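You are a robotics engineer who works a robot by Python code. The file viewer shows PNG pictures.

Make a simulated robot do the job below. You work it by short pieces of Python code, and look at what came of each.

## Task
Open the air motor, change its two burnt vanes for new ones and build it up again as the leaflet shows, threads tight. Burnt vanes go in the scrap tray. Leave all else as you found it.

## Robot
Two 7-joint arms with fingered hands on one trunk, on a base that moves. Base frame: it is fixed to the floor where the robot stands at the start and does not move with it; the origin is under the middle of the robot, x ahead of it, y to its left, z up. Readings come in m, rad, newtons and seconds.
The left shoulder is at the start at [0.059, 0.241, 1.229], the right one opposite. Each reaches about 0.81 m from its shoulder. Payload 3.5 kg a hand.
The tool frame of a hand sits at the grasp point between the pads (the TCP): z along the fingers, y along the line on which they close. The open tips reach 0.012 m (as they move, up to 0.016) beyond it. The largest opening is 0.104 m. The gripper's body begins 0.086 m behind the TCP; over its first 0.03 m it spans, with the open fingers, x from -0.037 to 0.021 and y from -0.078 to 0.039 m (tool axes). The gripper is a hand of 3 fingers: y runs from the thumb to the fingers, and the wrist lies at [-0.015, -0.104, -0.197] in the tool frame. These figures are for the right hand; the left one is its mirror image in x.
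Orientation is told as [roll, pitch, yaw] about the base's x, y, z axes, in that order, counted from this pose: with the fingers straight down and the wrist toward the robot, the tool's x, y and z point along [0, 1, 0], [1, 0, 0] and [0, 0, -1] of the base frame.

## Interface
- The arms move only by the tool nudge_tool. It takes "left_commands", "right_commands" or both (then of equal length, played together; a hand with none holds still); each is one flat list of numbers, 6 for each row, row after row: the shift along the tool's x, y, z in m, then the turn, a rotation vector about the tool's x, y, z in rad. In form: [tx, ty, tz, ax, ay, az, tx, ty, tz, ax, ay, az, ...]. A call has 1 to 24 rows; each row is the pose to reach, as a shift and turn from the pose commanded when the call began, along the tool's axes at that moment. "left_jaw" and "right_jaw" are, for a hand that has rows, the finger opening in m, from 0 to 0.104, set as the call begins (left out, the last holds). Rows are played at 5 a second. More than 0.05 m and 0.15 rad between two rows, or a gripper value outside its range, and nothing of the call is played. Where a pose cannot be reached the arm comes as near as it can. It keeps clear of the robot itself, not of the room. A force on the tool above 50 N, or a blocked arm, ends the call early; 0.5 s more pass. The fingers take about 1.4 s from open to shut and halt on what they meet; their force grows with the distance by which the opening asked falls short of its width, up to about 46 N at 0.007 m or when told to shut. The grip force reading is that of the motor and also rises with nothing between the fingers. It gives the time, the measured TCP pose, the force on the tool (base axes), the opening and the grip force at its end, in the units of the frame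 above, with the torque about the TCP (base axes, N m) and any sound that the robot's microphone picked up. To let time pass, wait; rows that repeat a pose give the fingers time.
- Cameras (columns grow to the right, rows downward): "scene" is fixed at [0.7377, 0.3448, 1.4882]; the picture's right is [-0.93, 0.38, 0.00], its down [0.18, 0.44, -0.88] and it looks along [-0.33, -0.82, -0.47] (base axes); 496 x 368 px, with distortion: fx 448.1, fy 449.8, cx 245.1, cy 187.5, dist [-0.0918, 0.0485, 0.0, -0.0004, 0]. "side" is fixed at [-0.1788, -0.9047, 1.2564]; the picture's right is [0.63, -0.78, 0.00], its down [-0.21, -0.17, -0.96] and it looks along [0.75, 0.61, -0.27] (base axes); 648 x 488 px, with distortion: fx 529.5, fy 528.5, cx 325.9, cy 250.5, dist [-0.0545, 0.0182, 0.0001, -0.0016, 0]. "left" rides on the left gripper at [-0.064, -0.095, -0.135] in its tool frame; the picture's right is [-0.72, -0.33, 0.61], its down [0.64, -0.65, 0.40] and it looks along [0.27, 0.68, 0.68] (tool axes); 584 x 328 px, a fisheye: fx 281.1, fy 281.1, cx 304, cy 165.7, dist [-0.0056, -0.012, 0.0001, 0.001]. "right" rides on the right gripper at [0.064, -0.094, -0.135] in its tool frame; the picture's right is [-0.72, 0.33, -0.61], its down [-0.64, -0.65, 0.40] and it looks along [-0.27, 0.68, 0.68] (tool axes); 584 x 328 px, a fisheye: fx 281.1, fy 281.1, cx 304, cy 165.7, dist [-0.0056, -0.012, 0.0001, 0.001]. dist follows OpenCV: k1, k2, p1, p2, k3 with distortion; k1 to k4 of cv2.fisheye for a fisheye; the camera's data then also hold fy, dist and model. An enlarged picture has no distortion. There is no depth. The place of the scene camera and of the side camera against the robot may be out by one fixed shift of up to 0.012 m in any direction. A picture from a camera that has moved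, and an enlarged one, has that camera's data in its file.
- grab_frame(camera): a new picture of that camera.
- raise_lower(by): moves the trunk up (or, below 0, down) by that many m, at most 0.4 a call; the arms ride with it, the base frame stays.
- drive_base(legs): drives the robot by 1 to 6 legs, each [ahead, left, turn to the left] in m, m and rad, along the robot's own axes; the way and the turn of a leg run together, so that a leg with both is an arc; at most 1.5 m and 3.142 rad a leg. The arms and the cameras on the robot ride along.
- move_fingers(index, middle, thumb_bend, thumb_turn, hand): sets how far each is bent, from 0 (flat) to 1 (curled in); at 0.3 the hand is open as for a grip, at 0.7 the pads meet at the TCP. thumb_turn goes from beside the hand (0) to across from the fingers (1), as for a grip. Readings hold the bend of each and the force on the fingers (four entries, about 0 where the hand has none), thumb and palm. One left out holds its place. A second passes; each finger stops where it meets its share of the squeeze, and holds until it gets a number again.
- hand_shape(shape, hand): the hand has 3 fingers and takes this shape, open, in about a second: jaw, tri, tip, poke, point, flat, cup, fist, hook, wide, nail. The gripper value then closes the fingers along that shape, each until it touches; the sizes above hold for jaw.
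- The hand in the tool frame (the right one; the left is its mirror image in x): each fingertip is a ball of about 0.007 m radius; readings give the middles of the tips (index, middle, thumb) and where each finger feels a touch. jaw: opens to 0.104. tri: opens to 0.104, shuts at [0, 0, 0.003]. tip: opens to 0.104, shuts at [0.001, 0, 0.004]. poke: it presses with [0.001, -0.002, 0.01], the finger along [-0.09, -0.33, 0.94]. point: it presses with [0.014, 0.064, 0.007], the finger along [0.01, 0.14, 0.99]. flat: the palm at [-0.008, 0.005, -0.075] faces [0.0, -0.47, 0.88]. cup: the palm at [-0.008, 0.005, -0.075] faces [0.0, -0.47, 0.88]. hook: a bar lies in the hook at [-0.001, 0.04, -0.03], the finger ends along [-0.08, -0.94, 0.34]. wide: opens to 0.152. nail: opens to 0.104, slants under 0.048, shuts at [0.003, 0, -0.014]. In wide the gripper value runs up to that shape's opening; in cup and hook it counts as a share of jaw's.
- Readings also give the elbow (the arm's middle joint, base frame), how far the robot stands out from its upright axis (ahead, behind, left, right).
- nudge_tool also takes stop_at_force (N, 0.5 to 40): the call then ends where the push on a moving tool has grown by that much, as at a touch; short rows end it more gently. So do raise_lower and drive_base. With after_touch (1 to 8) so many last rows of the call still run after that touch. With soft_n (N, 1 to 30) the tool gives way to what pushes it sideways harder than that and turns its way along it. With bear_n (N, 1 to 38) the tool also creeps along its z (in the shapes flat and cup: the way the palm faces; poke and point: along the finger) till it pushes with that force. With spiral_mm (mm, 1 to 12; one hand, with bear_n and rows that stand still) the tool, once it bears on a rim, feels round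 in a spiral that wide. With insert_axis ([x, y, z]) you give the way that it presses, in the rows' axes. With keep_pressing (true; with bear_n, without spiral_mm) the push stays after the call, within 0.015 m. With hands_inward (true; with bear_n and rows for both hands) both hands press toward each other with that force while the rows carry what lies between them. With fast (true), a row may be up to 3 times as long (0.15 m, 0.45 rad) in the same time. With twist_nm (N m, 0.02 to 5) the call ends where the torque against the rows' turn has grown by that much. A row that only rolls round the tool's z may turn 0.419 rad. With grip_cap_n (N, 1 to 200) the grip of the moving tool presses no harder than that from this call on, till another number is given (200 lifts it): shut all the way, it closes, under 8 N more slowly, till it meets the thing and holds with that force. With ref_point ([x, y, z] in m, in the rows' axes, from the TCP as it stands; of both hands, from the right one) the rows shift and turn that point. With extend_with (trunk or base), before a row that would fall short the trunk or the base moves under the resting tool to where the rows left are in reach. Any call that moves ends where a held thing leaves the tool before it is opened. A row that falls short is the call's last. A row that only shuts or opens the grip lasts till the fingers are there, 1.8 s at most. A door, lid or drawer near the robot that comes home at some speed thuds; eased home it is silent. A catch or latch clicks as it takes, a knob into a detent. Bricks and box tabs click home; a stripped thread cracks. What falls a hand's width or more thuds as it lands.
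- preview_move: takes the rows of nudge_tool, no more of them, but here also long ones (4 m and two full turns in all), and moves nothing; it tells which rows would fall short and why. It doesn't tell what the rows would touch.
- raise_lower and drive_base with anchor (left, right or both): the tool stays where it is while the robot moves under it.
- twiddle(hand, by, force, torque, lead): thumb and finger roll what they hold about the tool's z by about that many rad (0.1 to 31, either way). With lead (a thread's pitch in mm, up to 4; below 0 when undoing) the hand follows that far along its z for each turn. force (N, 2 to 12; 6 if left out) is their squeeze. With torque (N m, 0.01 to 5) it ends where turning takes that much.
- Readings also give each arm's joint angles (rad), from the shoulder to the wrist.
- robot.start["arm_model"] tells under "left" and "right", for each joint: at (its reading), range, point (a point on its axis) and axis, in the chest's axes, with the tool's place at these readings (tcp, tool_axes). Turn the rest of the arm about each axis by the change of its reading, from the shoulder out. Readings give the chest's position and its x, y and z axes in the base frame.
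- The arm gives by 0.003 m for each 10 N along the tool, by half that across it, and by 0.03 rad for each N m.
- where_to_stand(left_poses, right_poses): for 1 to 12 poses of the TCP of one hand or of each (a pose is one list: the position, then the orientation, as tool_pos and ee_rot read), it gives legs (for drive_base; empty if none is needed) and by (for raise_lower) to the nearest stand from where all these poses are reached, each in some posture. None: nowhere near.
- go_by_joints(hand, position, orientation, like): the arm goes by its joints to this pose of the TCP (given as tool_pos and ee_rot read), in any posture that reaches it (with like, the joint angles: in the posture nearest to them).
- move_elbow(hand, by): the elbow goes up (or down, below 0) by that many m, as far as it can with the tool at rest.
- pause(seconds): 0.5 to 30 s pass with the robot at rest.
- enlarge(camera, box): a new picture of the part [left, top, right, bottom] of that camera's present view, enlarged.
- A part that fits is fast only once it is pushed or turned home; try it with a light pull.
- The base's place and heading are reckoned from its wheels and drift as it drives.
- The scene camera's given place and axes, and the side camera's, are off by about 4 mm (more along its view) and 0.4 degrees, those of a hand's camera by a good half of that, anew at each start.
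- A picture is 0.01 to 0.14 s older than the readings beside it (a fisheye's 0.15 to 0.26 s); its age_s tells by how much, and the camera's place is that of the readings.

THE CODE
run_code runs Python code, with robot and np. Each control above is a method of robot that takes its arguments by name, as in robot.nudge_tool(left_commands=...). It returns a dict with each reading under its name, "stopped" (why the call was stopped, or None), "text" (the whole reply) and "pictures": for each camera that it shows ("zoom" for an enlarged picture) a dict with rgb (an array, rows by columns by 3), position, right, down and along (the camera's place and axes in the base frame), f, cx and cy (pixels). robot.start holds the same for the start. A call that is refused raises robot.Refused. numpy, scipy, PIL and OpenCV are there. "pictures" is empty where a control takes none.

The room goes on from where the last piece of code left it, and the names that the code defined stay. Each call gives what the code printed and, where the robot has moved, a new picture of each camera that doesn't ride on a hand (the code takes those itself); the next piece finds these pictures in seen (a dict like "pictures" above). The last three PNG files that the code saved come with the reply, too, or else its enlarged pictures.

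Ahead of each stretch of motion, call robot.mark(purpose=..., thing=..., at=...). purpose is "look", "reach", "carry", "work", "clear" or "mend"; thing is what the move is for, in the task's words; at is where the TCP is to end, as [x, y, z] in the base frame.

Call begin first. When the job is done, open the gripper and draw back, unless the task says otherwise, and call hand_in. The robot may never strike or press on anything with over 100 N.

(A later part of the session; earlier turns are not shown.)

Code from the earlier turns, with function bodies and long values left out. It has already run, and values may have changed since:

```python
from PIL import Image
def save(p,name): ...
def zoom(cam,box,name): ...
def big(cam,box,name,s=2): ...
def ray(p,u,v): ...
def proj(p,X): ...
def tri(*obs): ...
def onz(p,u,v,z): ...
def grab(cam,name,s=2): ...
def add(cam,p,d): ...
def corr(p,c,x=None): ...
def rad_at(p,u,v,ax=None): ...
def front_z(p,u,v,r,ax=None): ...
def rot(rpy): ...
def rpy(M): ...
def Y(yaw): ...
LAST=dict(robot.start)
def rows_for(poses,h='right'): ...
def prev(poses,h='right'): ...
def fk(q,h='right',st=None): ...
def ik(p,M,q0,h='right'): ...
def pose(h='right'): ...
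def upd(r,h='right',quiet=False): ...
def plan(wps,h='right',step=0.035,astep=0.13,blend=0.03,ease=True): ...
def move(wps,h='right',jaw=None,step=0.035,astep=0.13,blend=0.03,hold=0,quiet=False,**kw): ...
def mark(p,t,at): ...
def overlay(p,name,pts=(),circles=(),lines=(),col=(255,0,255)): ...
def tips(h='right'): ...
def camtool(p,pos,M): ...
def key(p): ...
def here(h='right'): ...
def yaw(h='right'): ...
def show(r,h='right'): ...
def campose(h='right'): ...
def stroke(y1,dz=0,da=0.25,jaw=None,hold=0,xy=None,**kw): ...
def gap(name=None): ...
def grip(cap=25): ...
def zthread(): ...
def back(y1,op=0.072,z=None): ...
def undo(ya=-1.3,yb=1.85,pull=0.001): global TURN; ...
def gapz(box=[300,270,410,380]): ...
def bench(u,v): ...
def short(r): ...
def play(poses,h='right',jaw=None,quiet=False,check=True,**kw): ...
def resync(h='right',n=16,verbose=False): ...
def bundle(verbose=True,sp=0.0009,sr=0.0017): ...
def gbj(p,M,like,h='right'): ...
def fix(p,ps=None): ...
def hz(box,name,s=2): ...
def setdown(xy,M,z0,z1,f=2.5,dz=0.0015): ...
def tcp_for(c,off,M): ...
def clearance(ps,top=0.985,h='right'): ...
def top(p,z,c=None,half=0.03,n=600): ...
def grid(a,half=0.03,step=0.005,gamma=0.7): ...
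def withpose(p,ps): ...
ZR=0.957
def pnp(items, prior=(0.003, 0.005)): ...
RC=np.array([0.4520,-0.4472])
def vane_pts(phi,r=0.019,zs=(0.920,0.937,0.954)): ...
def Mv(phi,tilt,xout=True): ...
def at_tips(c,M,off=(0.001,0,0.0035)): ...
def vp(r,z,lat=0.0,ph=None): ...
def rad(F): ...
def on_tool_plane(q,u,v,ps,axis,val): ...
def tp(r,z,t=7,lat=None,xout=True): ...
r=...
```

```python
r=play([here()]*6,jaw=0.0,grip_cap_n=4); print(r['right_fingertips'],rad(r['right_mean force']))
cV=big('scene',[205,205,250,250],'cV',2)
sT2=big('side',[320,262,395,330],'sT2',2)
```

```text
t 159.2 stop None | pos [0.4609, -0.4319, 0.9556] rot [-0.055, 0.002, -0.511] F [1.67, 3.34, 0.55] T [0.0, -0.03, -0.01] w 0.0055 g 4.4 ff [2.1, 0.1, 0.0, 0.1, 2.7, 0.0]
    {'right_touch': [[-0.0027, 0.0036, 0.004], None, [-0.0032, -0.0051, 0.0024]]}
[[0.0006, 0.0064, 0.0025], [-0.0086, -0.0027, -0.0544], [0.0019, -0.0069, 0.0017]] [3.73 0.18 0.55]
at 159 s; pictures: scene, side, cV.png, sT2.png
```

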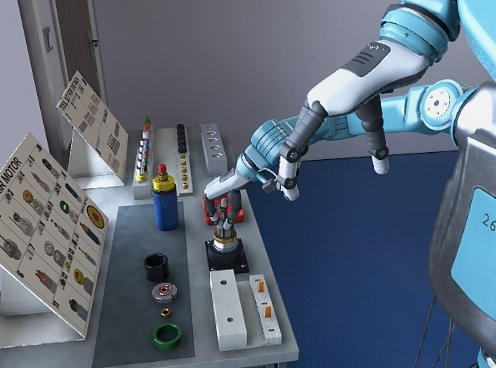

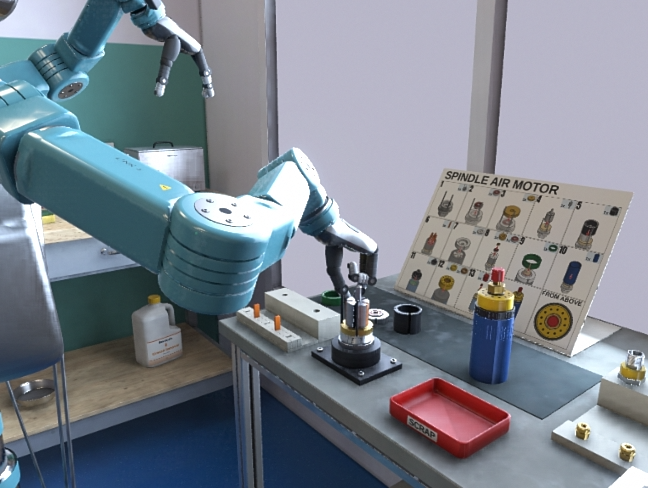

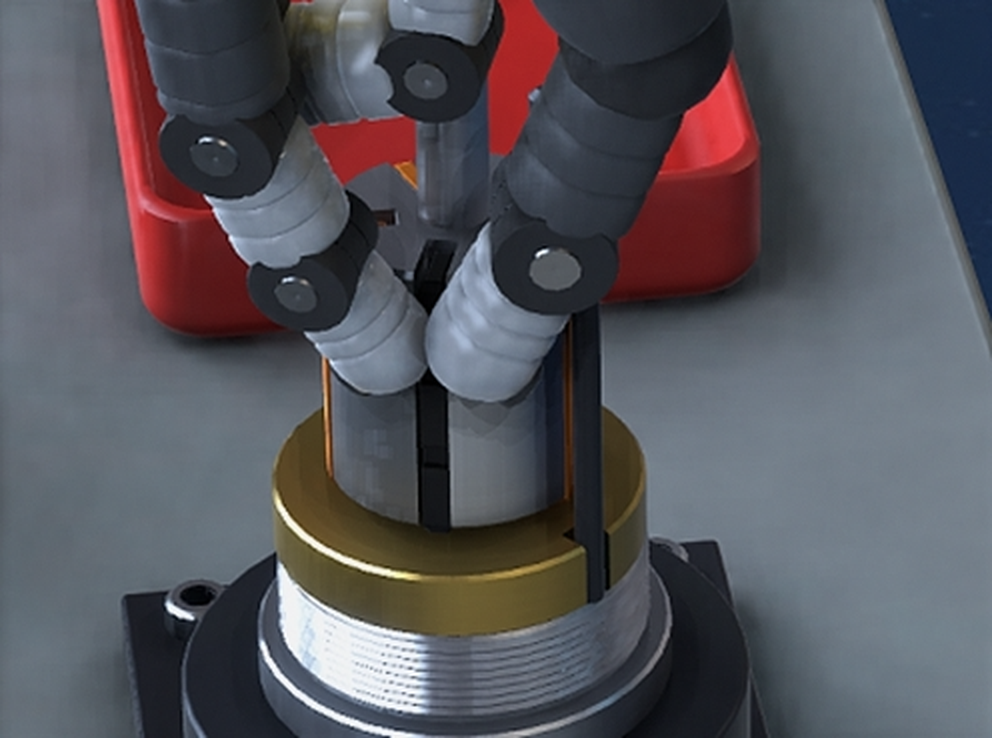

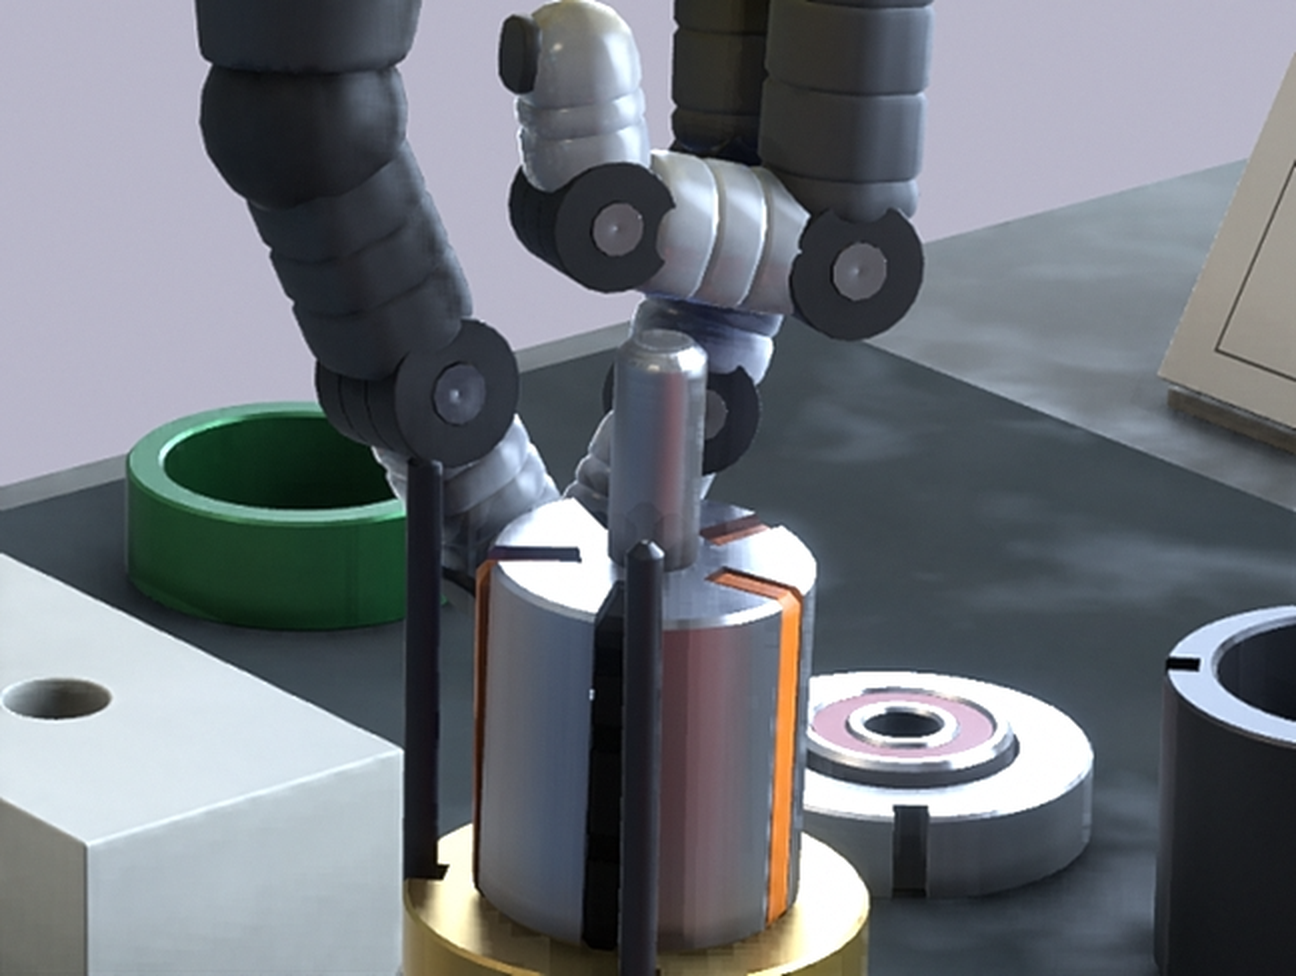

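```python
r=play([tp(x,0.952,3) for x in(0.0195,0.0205,0.0215,0.0225,0.0235,0.0245,0.0255,0.0255,0.0255)]); print(r['right_fingertips'],rad(r['right_mean force']))
cV=big('scene',[205,205,250,250],'cV',2)
rT=hz([245,185,345,285],'rT')
```

```text
t 161.2 stop stopped in row 8 (right hand): the held thing left the tool; the commanded pose is now the measured one | pos [0.4639, -0.4256, 0.9555] rot [-0.056, 0.001, -0.51] F [-0.8, 0.0, 0.3] T [-0.05, -0.02, -0.01] w 0.0003 g 4.2 ff [0.0, 0.0, 0.1, 0.0, 0.1, 0.0]
    {'stopped in row 8 (right hand)': 'the held thing left the tool; the commanded pose is now the measured one'}
   cmd (array([ 0.4635, -0.4263,  0.9559]), array([-0.0563,  0.0001, -0.5107]))
Traceback (most recent call last):
  File "code66", line 2, in <module>
    r=play([tp(x,0.952,3) for x in(0.0195,0.0205,0.0215,0.0225,0.0235,0.0245,0.0255,0.0255,0.0255)]); print(r['right_fingertips'],rad(r['right_mean force']))
                                                                                                                                      ~^^^^^^^^^^^^^^^^^^^^
KeyError: 'right_mean force'
at 161 s; pictures: scene, side
```

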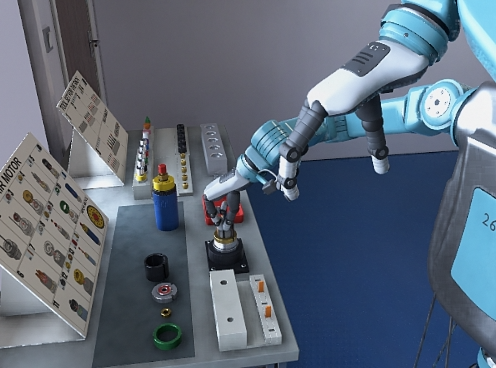

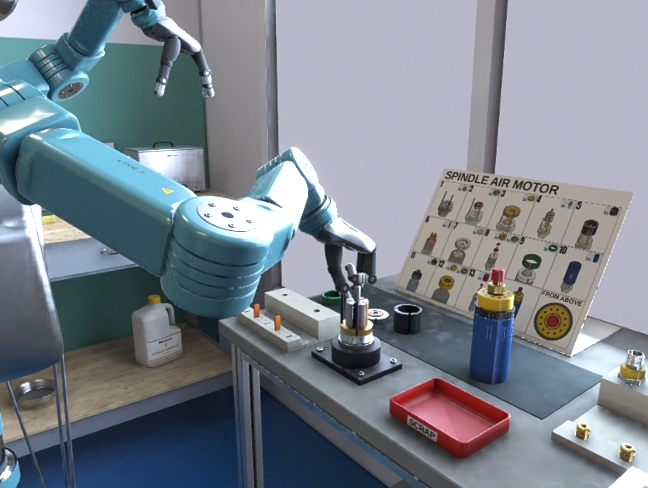

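```python
print(LAST['right_fingertips'])
cV=big('scene',[208,207,246,250],'cV',2)
rT=hz([245,185,345,285],'rT')
```

```text
[[0.0011, 0.005, 0.0038], [-0.0094, -0.0033, -0.0514], [0.0008, -0.0061, 0.0026]]
at 161 s; pictures: cV.png, rT.png
```

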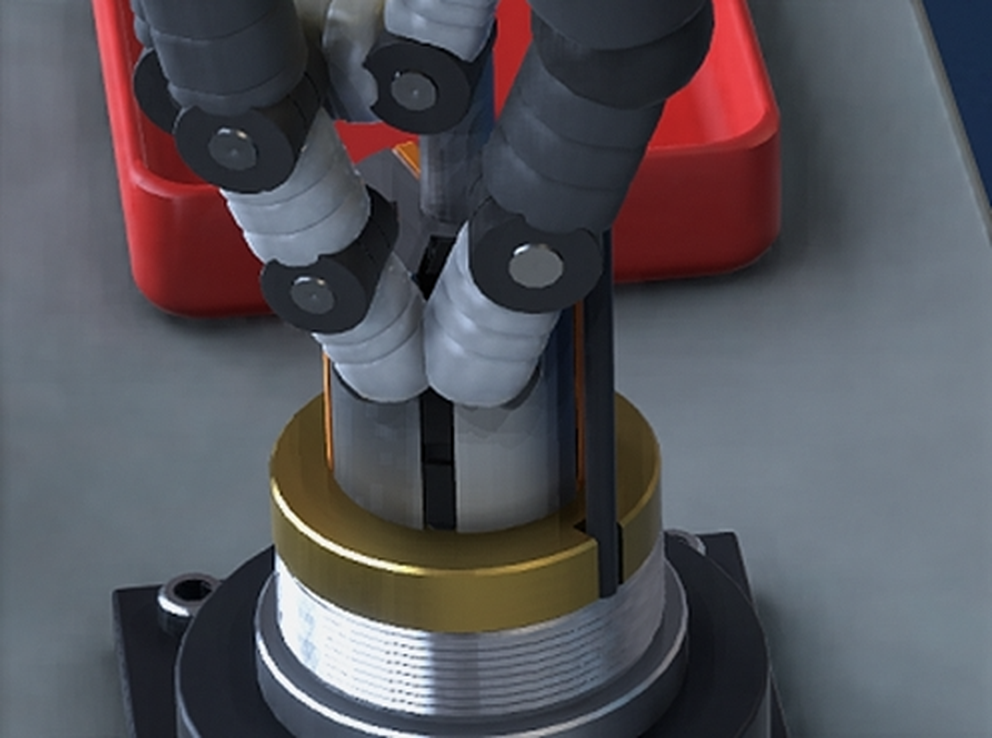

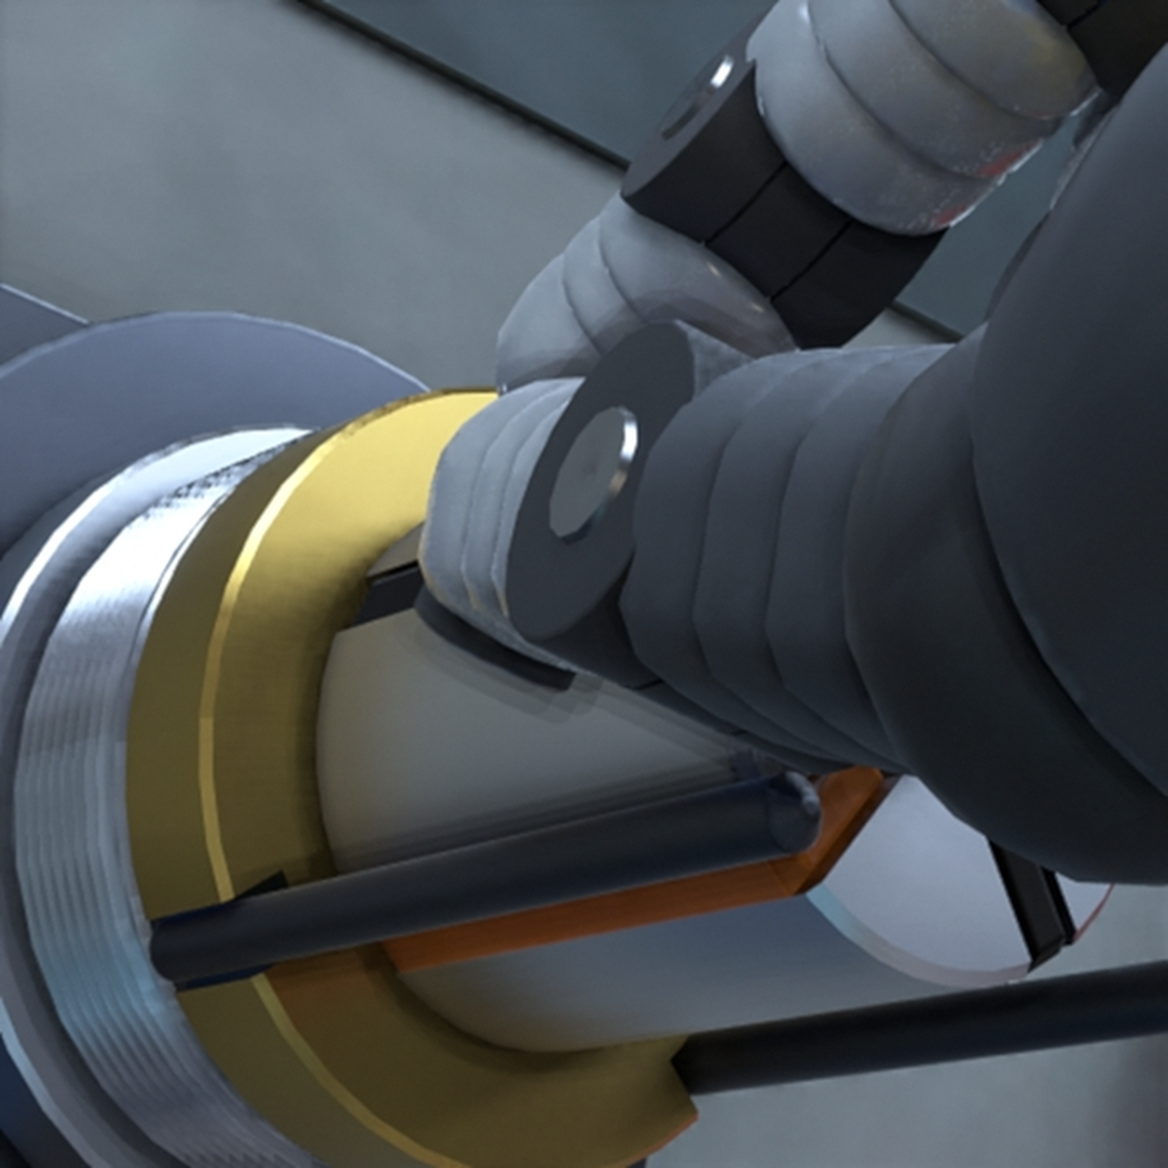

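```python
Ms=Y(-0.6); sh=np.array([*RC,0.977])
mark('reach','rotor shaft',at_tips(sh,Ms))
r=move([tp(0.034,0.957,3),(at_tips(vp(0.03,1.0),Ms),Ms)],step=0.015,blend=0.006,quiet=True)
r=move([(at_tips(sh+[0,0,0.025],Ms),Ms),(at_tips(sh,Ms),Ms)],jaw=0.018,step=0.012,blend=0.01,grip_cap_n=6)
print(r['right_fingertips'])
sT2=big('side',[320,255,395,330],'sT2',2)
cV=big('scene',[200,190,255,240],'cV',2)
```

```text
t 164.2 stop None | pos [0.4511, -0.4478, 0.981] rot [0.0, 0.003, -0.603] F [0.3, -0.6, 0.6] T [0.02, -0.03, 0.02] w 0.0176 g 0.1 ff [0.1, 0.0, 0.0, 0.0, 0.1, 0.0]
[[0.0001, 0.0147, 0.0041], [-0.0073, -0.0043, -0.0467], [0.0006, -0.0165, 0.0033]]
at 164 s; pictures: scene, side, sT2.png, cV.png
```

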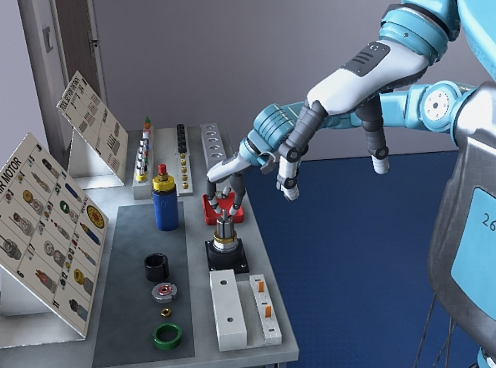

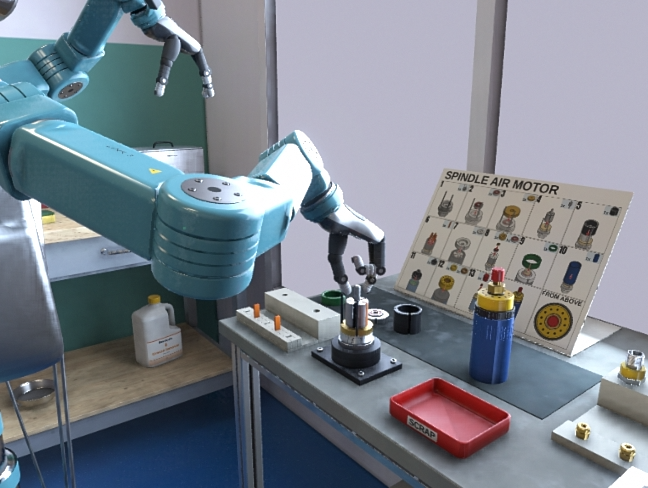

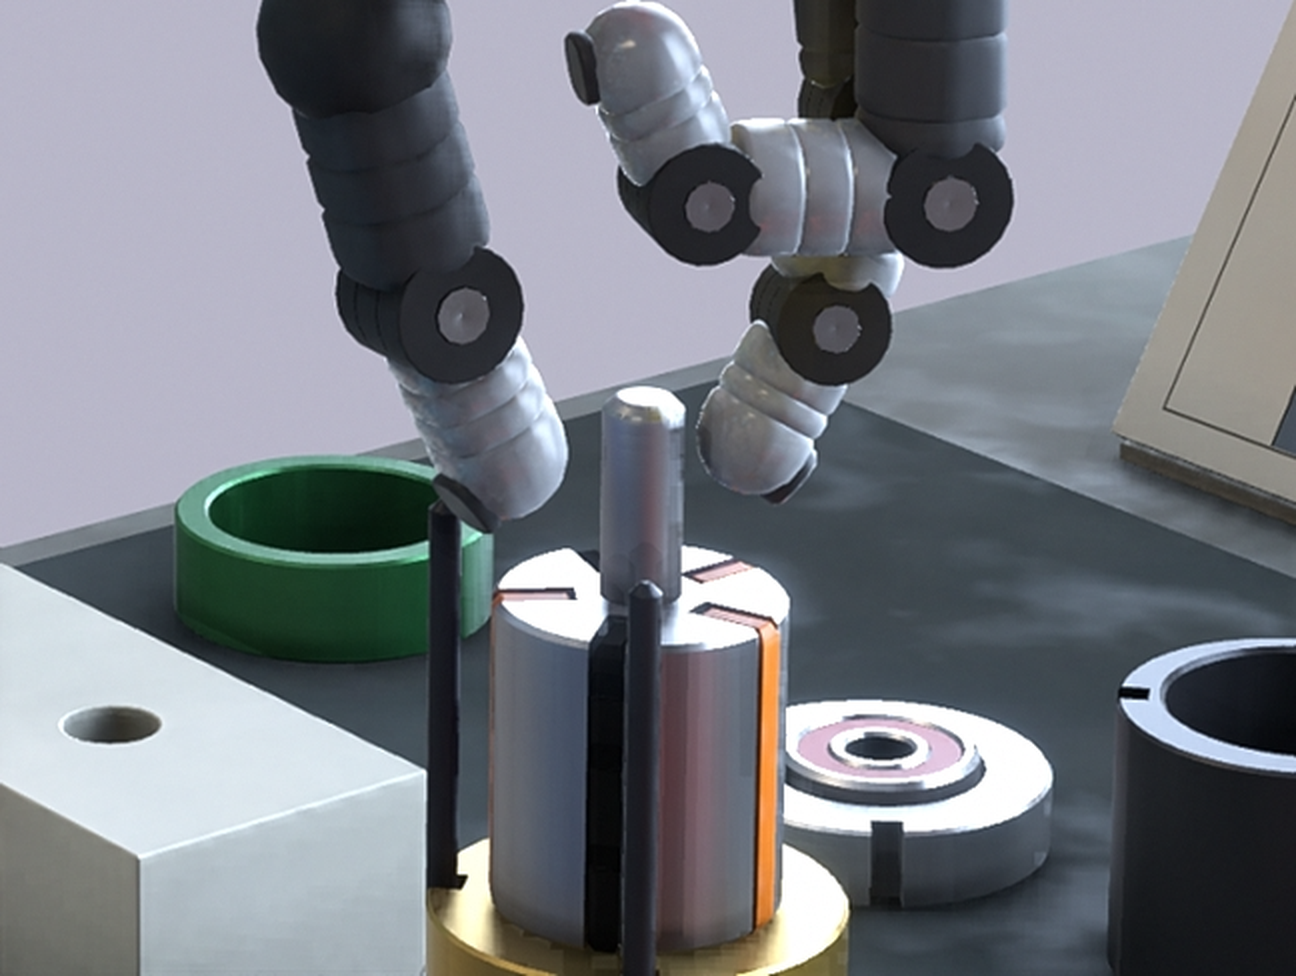

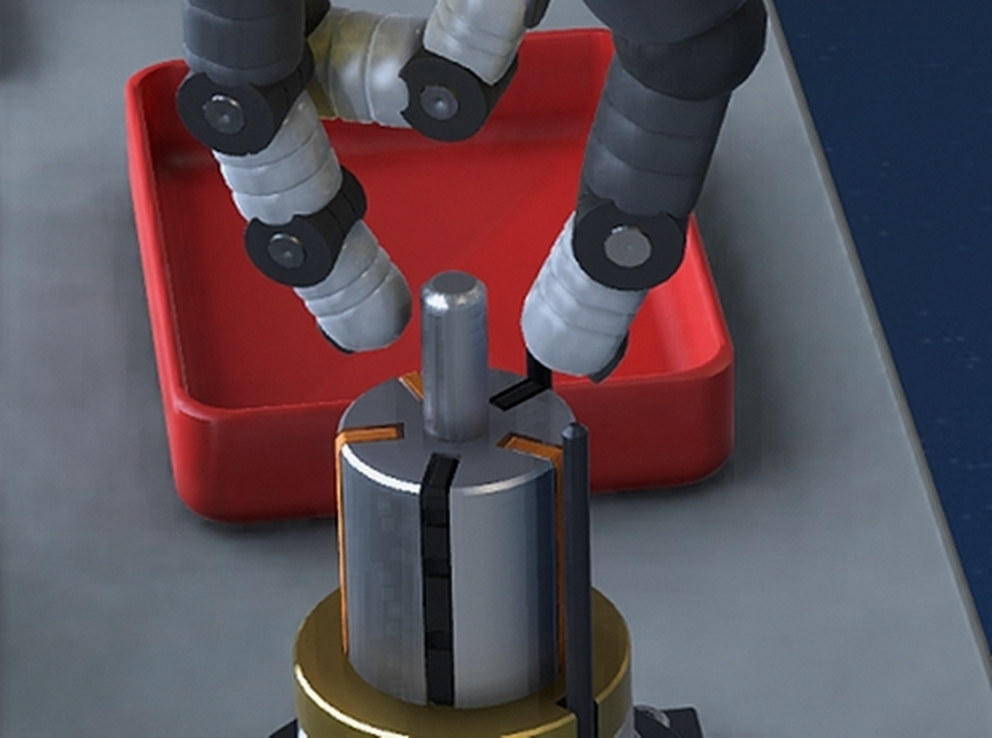

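```python
mark('work','rotor',here()[0])
r=upd(robot.twiddle(hand='right',by=-1.95,force=4)); print(r['text'][-400:] if r['stopped'] else '')
print(resync(),at_tips(sh,Ms))
sT2=big('side',[320,262,395,337],'sT2',2)
cV=big('scene',[200,197,255,250],'cV',2)
Image.fromarray(grid(top(corr(cV,'scene'),ZR,RC))).save('top.png')
```

```text
t 175.1 stop it turns too hard, or the strokes slip, at about 0.04 N m | pos [0.451, -0.4481, 0.9805] rot [-0.002, 0.003, -0.603] F [0.4, -0.4, 0.41] T [-0.04, 0.0, 0.0] w 0.0112 g 0.1 ff [0.0, 0.0, 0.0, 0.0, 0.0, 0.0]
    {'fingers rolled': -1.92, 'strokes': 4}
 -1.463, 1.161]
right_elbow: [0.1073, -0.5288, 1.1412]
trunk travel left (down, up): [-0.324, 0.43]
robot x, y, heading: [-0.0018, -0.0007, 0.003]
stands out: [0.557, 0.24, 0.311, 0.6]
chest position: [0.0388, -0.0, 1.2304]
chest axes: [[0.9941, 0.0, -0.1086], [0.0, 1.0, 0.0], [0.1086, 0.0, 0.9941]]
fingers rolled: -1.92
strokes: 4
stopped: it turns too hard, or the strokes slip, at about 0.04 N m
(array([ 0.4515, -0.4481,  0.9804]), array([-0.0009,  0.0007, -0.5992])) [ 0.4514 -0.448   0.9805]
at 175 s; pictures: scene, side, sT2.png, cV.png, top.png
```

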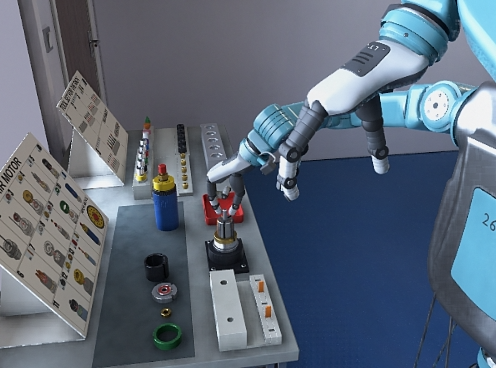

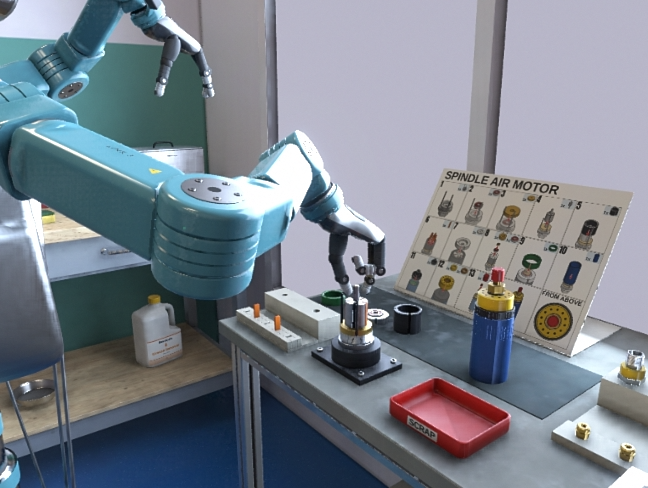

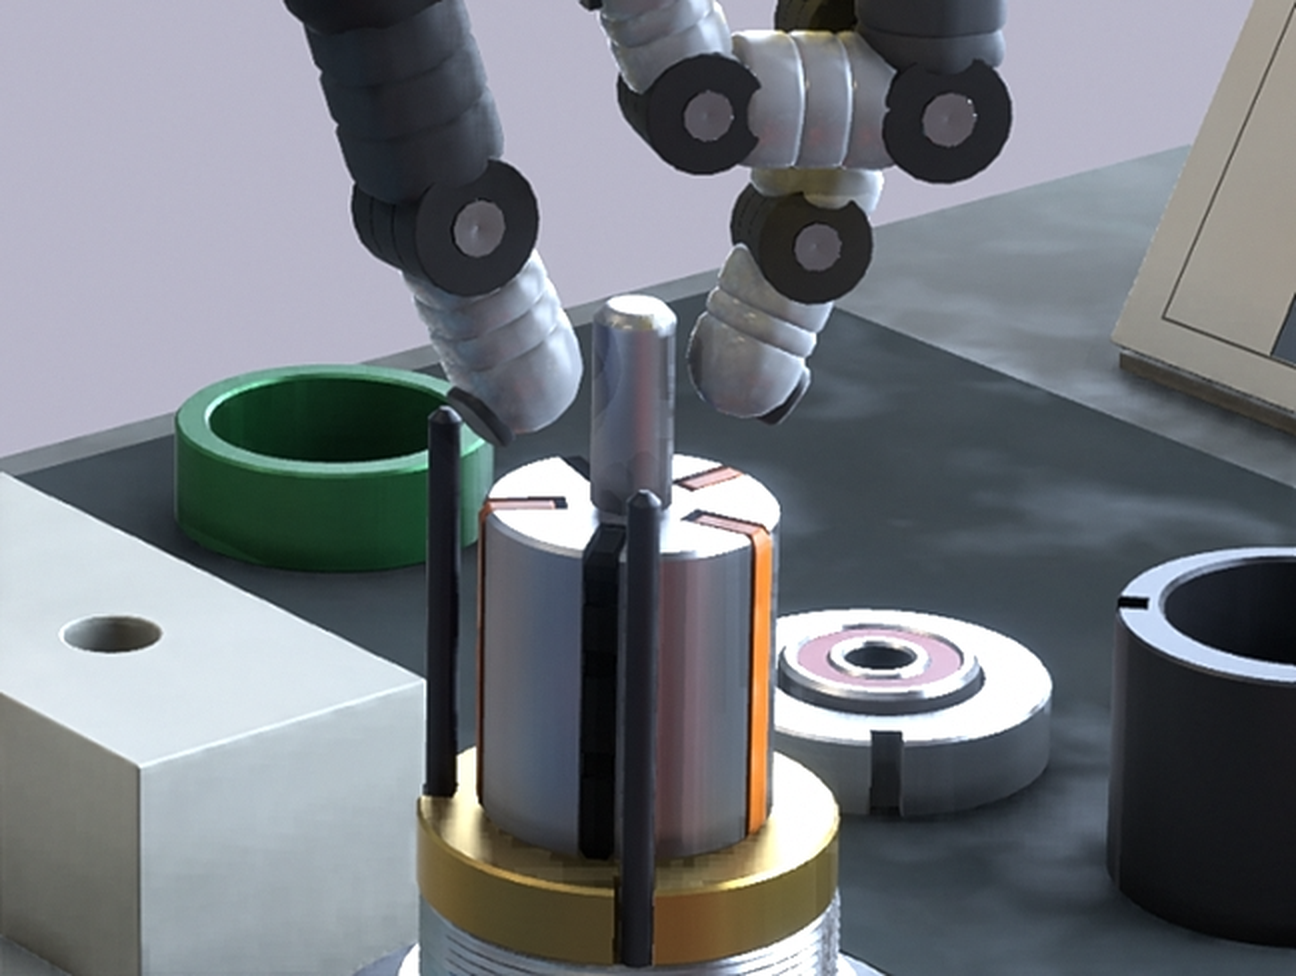

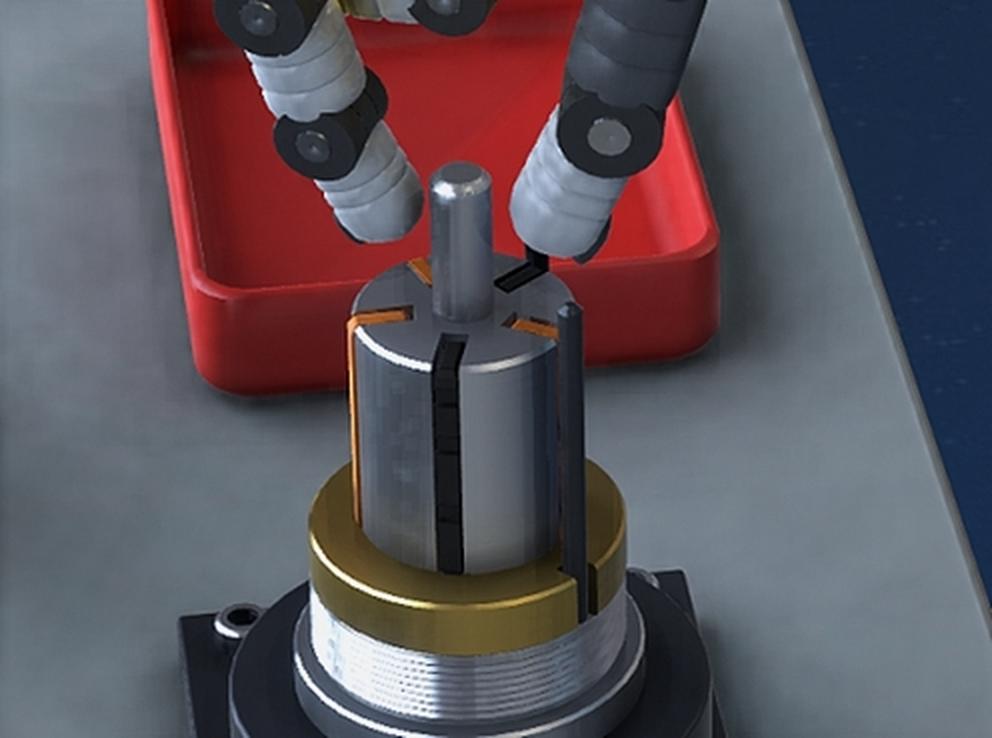

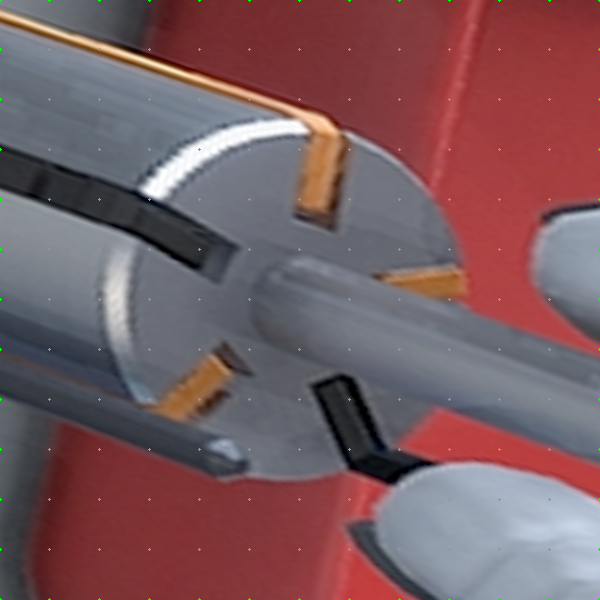

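```python
a=corr(sT2,'side'); c=corr(cV,'scene')
print('shaft',tri((a,636,305),(c,461,175)))
ti=tri((a,748,362),(c,381,202)); tt=tri((a,522,373),(c,553,212)); print(ti,tt,(ti[0]+tt[0])/2)
p,Mm=here(); print([p+Mm@np.array(t) for t in LAST['right_fingertips']])
rT=hz([245,175,345,275],'rT')
```

```text
shaft (array([ 0.4517, -0.4465,  0.9821]), [0.0002, 0.0002])
(array([ 0.4619, -0.456 ,  0.9741]), [0.0002, 0.0002]) (array([ 0.4384, -0.4397,  0.9758]), [0.0002, 0.0002]) [ 0.4502 -0.4478  0.975 ]
[array([ 0.4635, -0.4552,  0.9764]), array([ 0.4441, -0.4527,  1.0287]), array([ 0.4389, -0.4396,  0.9772])]
at 175 s; pictures: rT.png
```

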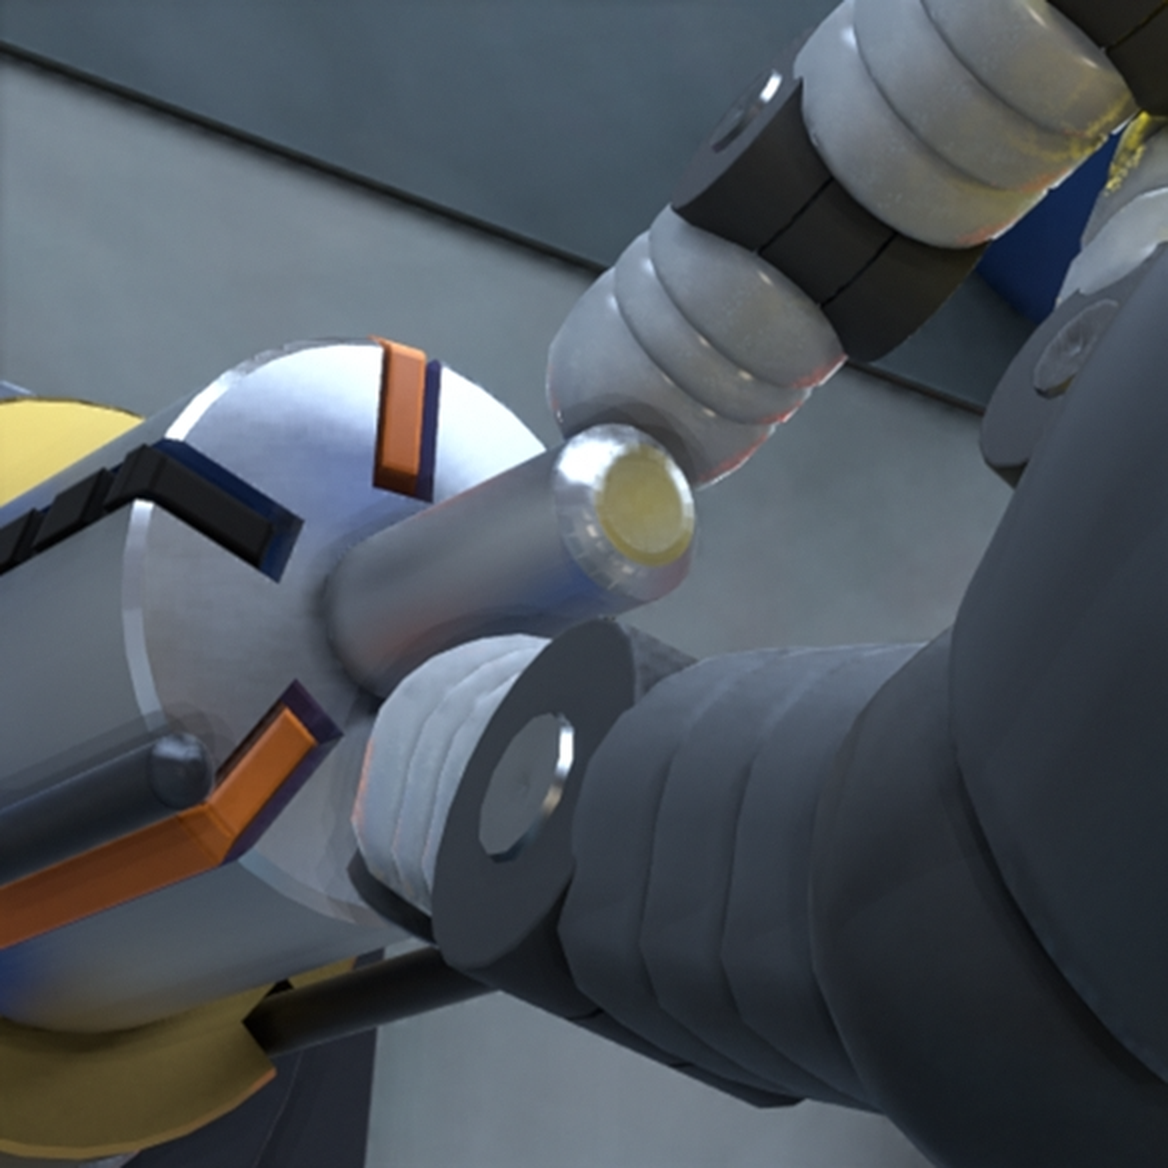

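```python
SH=np.array([0.4522,-0.4468,0.977])
def shp(y,dz=0): return (at_tips(SH+[0,0,dz],Y(y),(0.0005,0,0.0035)),Y(y))
r=play([shp(-0.6)]*4,jaw=0.0,grip_cap_n=10)
r=play([shp(-0.6+0.1*i) for i in range(1,6)]+[shp(-0.1)]*2,twist_nm=0.15)
print(r['right_fingertips'])
cV=big('scene',[200,197,255,250],'cV',2)
```

```text
t 176.4 stop None | pos [0.4528, -0.4479, 0.9798] rot [-0.002, 0.003, -0.603] F [-0.04, -0.7, -0.16] T [-0.03, -0.01, 0.01] w 0.0067 g 9.9 ff [8.8, 0.1, 0.0, 0.0, 8.2, 0.1]
    {'right_touch': [[0.0007, 0.0043, 0.0043], None, [0.0003, -0.0057, 0.0018]]}
t 177.9 stop None | pos [0.4533, -0.4479, 0.9801] rot [-0.003, -0.001, -0.101] F [0.99, -0.73, -0.1] T [0.0, -0.02, -0.02] w 0.0063 g 10.0 ff [9.5, 0.0, 0.1, 0.0, 8.5, 0.1]
    {'right_touch': [[0.002, 0.0039, 0.0041], None, [0.0029, -0.0059, 0.0021]]}
[[0.0015, 0.0076, 0.0029], [-0.009, -0.0018, -0.0572], [0.0016, -0.0108, 0.0018]]
at 178 s; pictures: scene, side, cV.png
```

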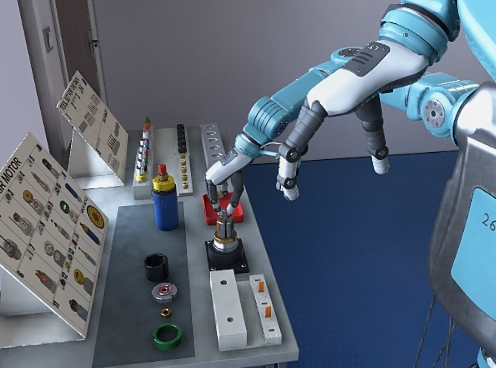

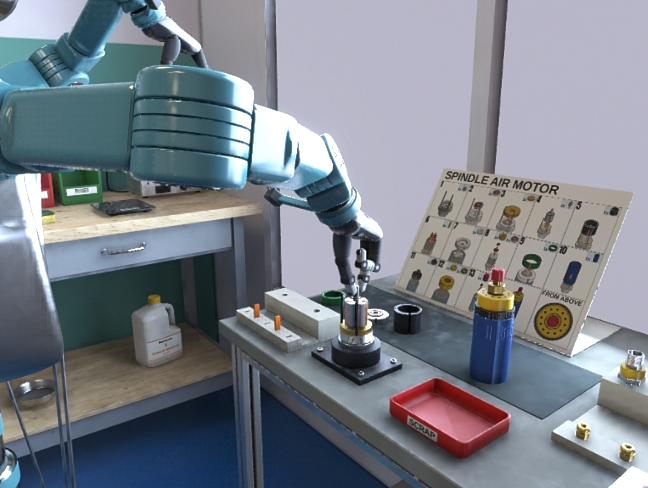

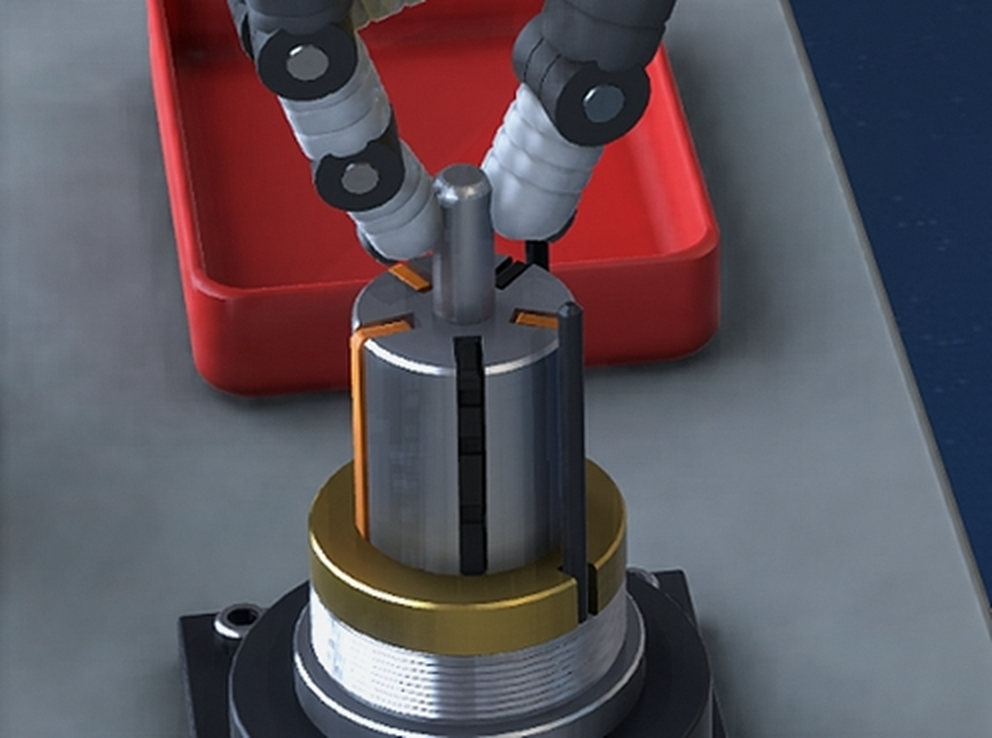

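```python
r=play([shp(y) for y in np.linspace(-0.1,1.65,15)[1:]],twist_nm=0.15,grip_cap_n=13)
print(r['right_fingertips'],r['right_joint angles'])
cV=big('scene',[200,197,255,250],'cV',2)
sT2=big('side',[320,262,395,337],'sT2',2)
```

```text
t 181.1 stop None | pos [0.4541, -0.4457, 0.9805] rot [-0.001, -0.006, 1.653] F [-0.1, 0.4, -0.2] T [0.03, 0.02, -0.02] w 0.0056 g 12.9 ff [11.4, 0.0, 0.0, 0.0, 10.5, 0.0]
    {'right_touch': [[0.0018, 0.0036, 0.0035], None, [0.0005, -0.0047, 0.002]]}
[[0.0021, 0.0089, 0.0048], [-0.0088, -0.0019, -0.0589], [-0.0001, -0.0099, 0.0014]] [0.965, 0.991, -0.483, 1.108, 1.698, -1.878, -1.623]
at 181 s; pictures: scene, side, cV.png, sT2.png
```

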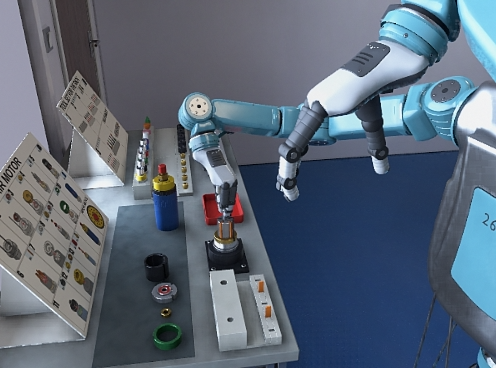

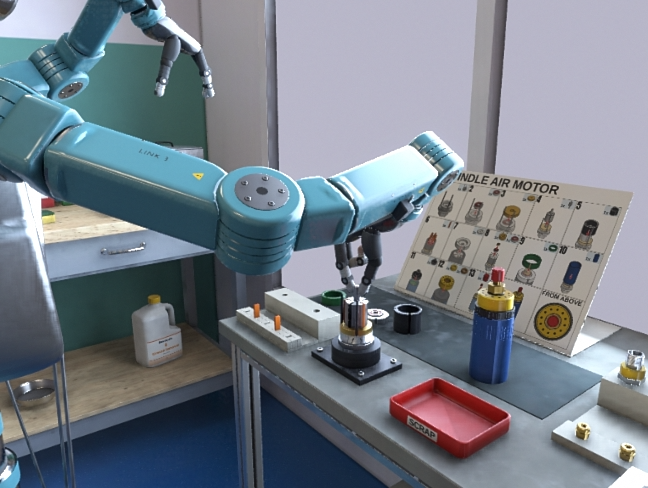

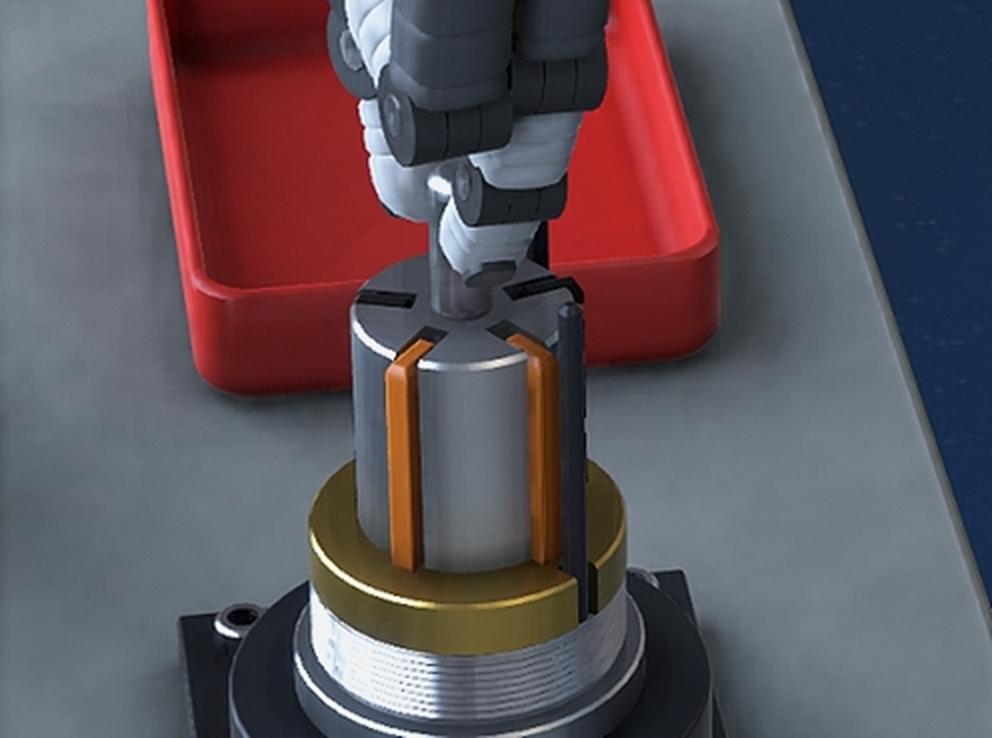

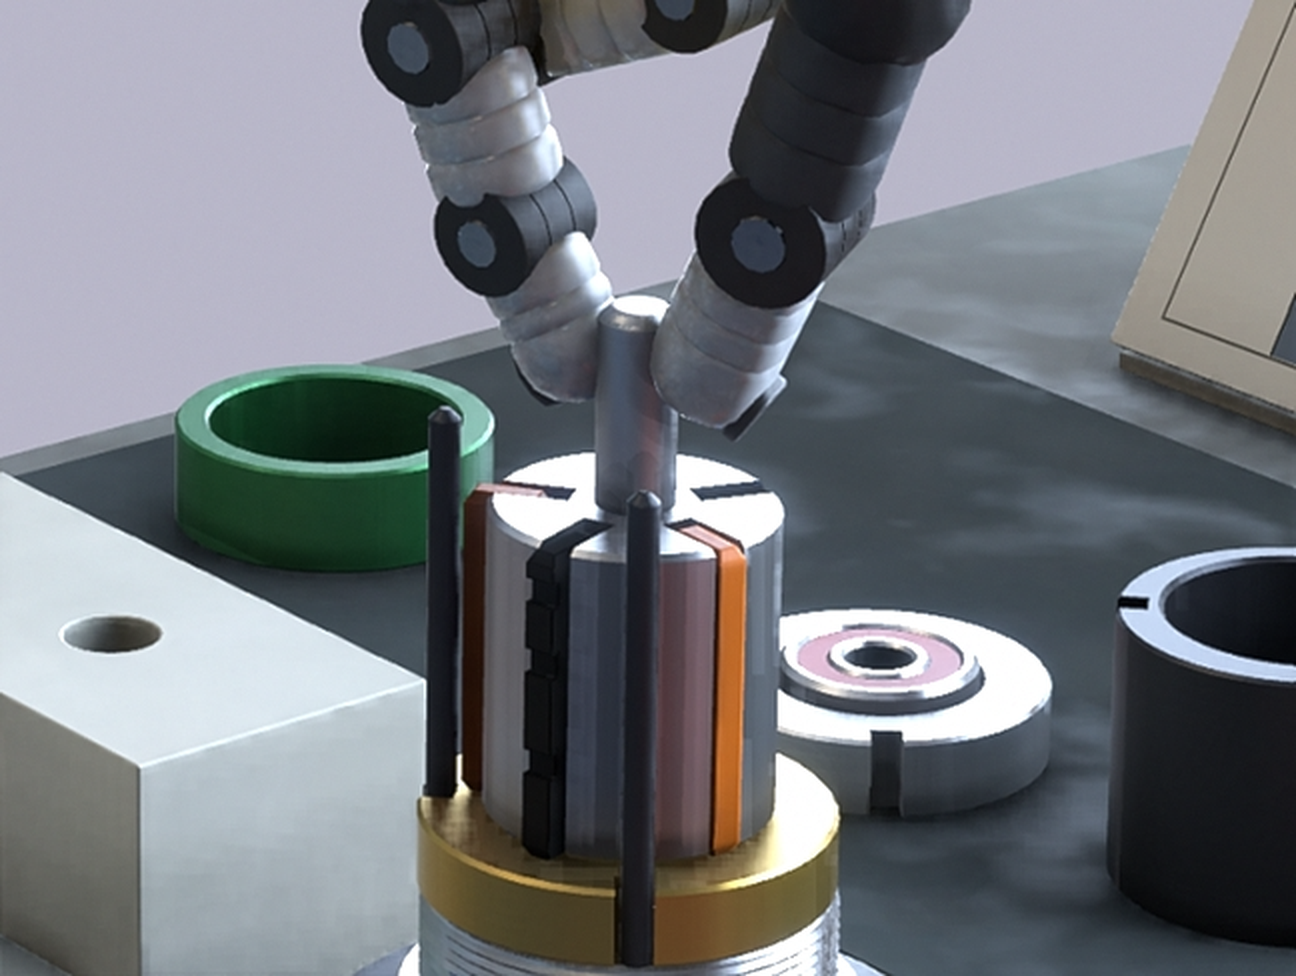

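```python
rT=hz([215,175,335,295],'rT')
a=corr(sT2,'side'); c=corr(cV,'scene')
Image.fromarray(np.hstack([grid(top(c,ZR,RC)),grid(top(a,ZR,RC))])).save('top.png')
```

```text
at 181 s; pictures: rT.png, top.png
```

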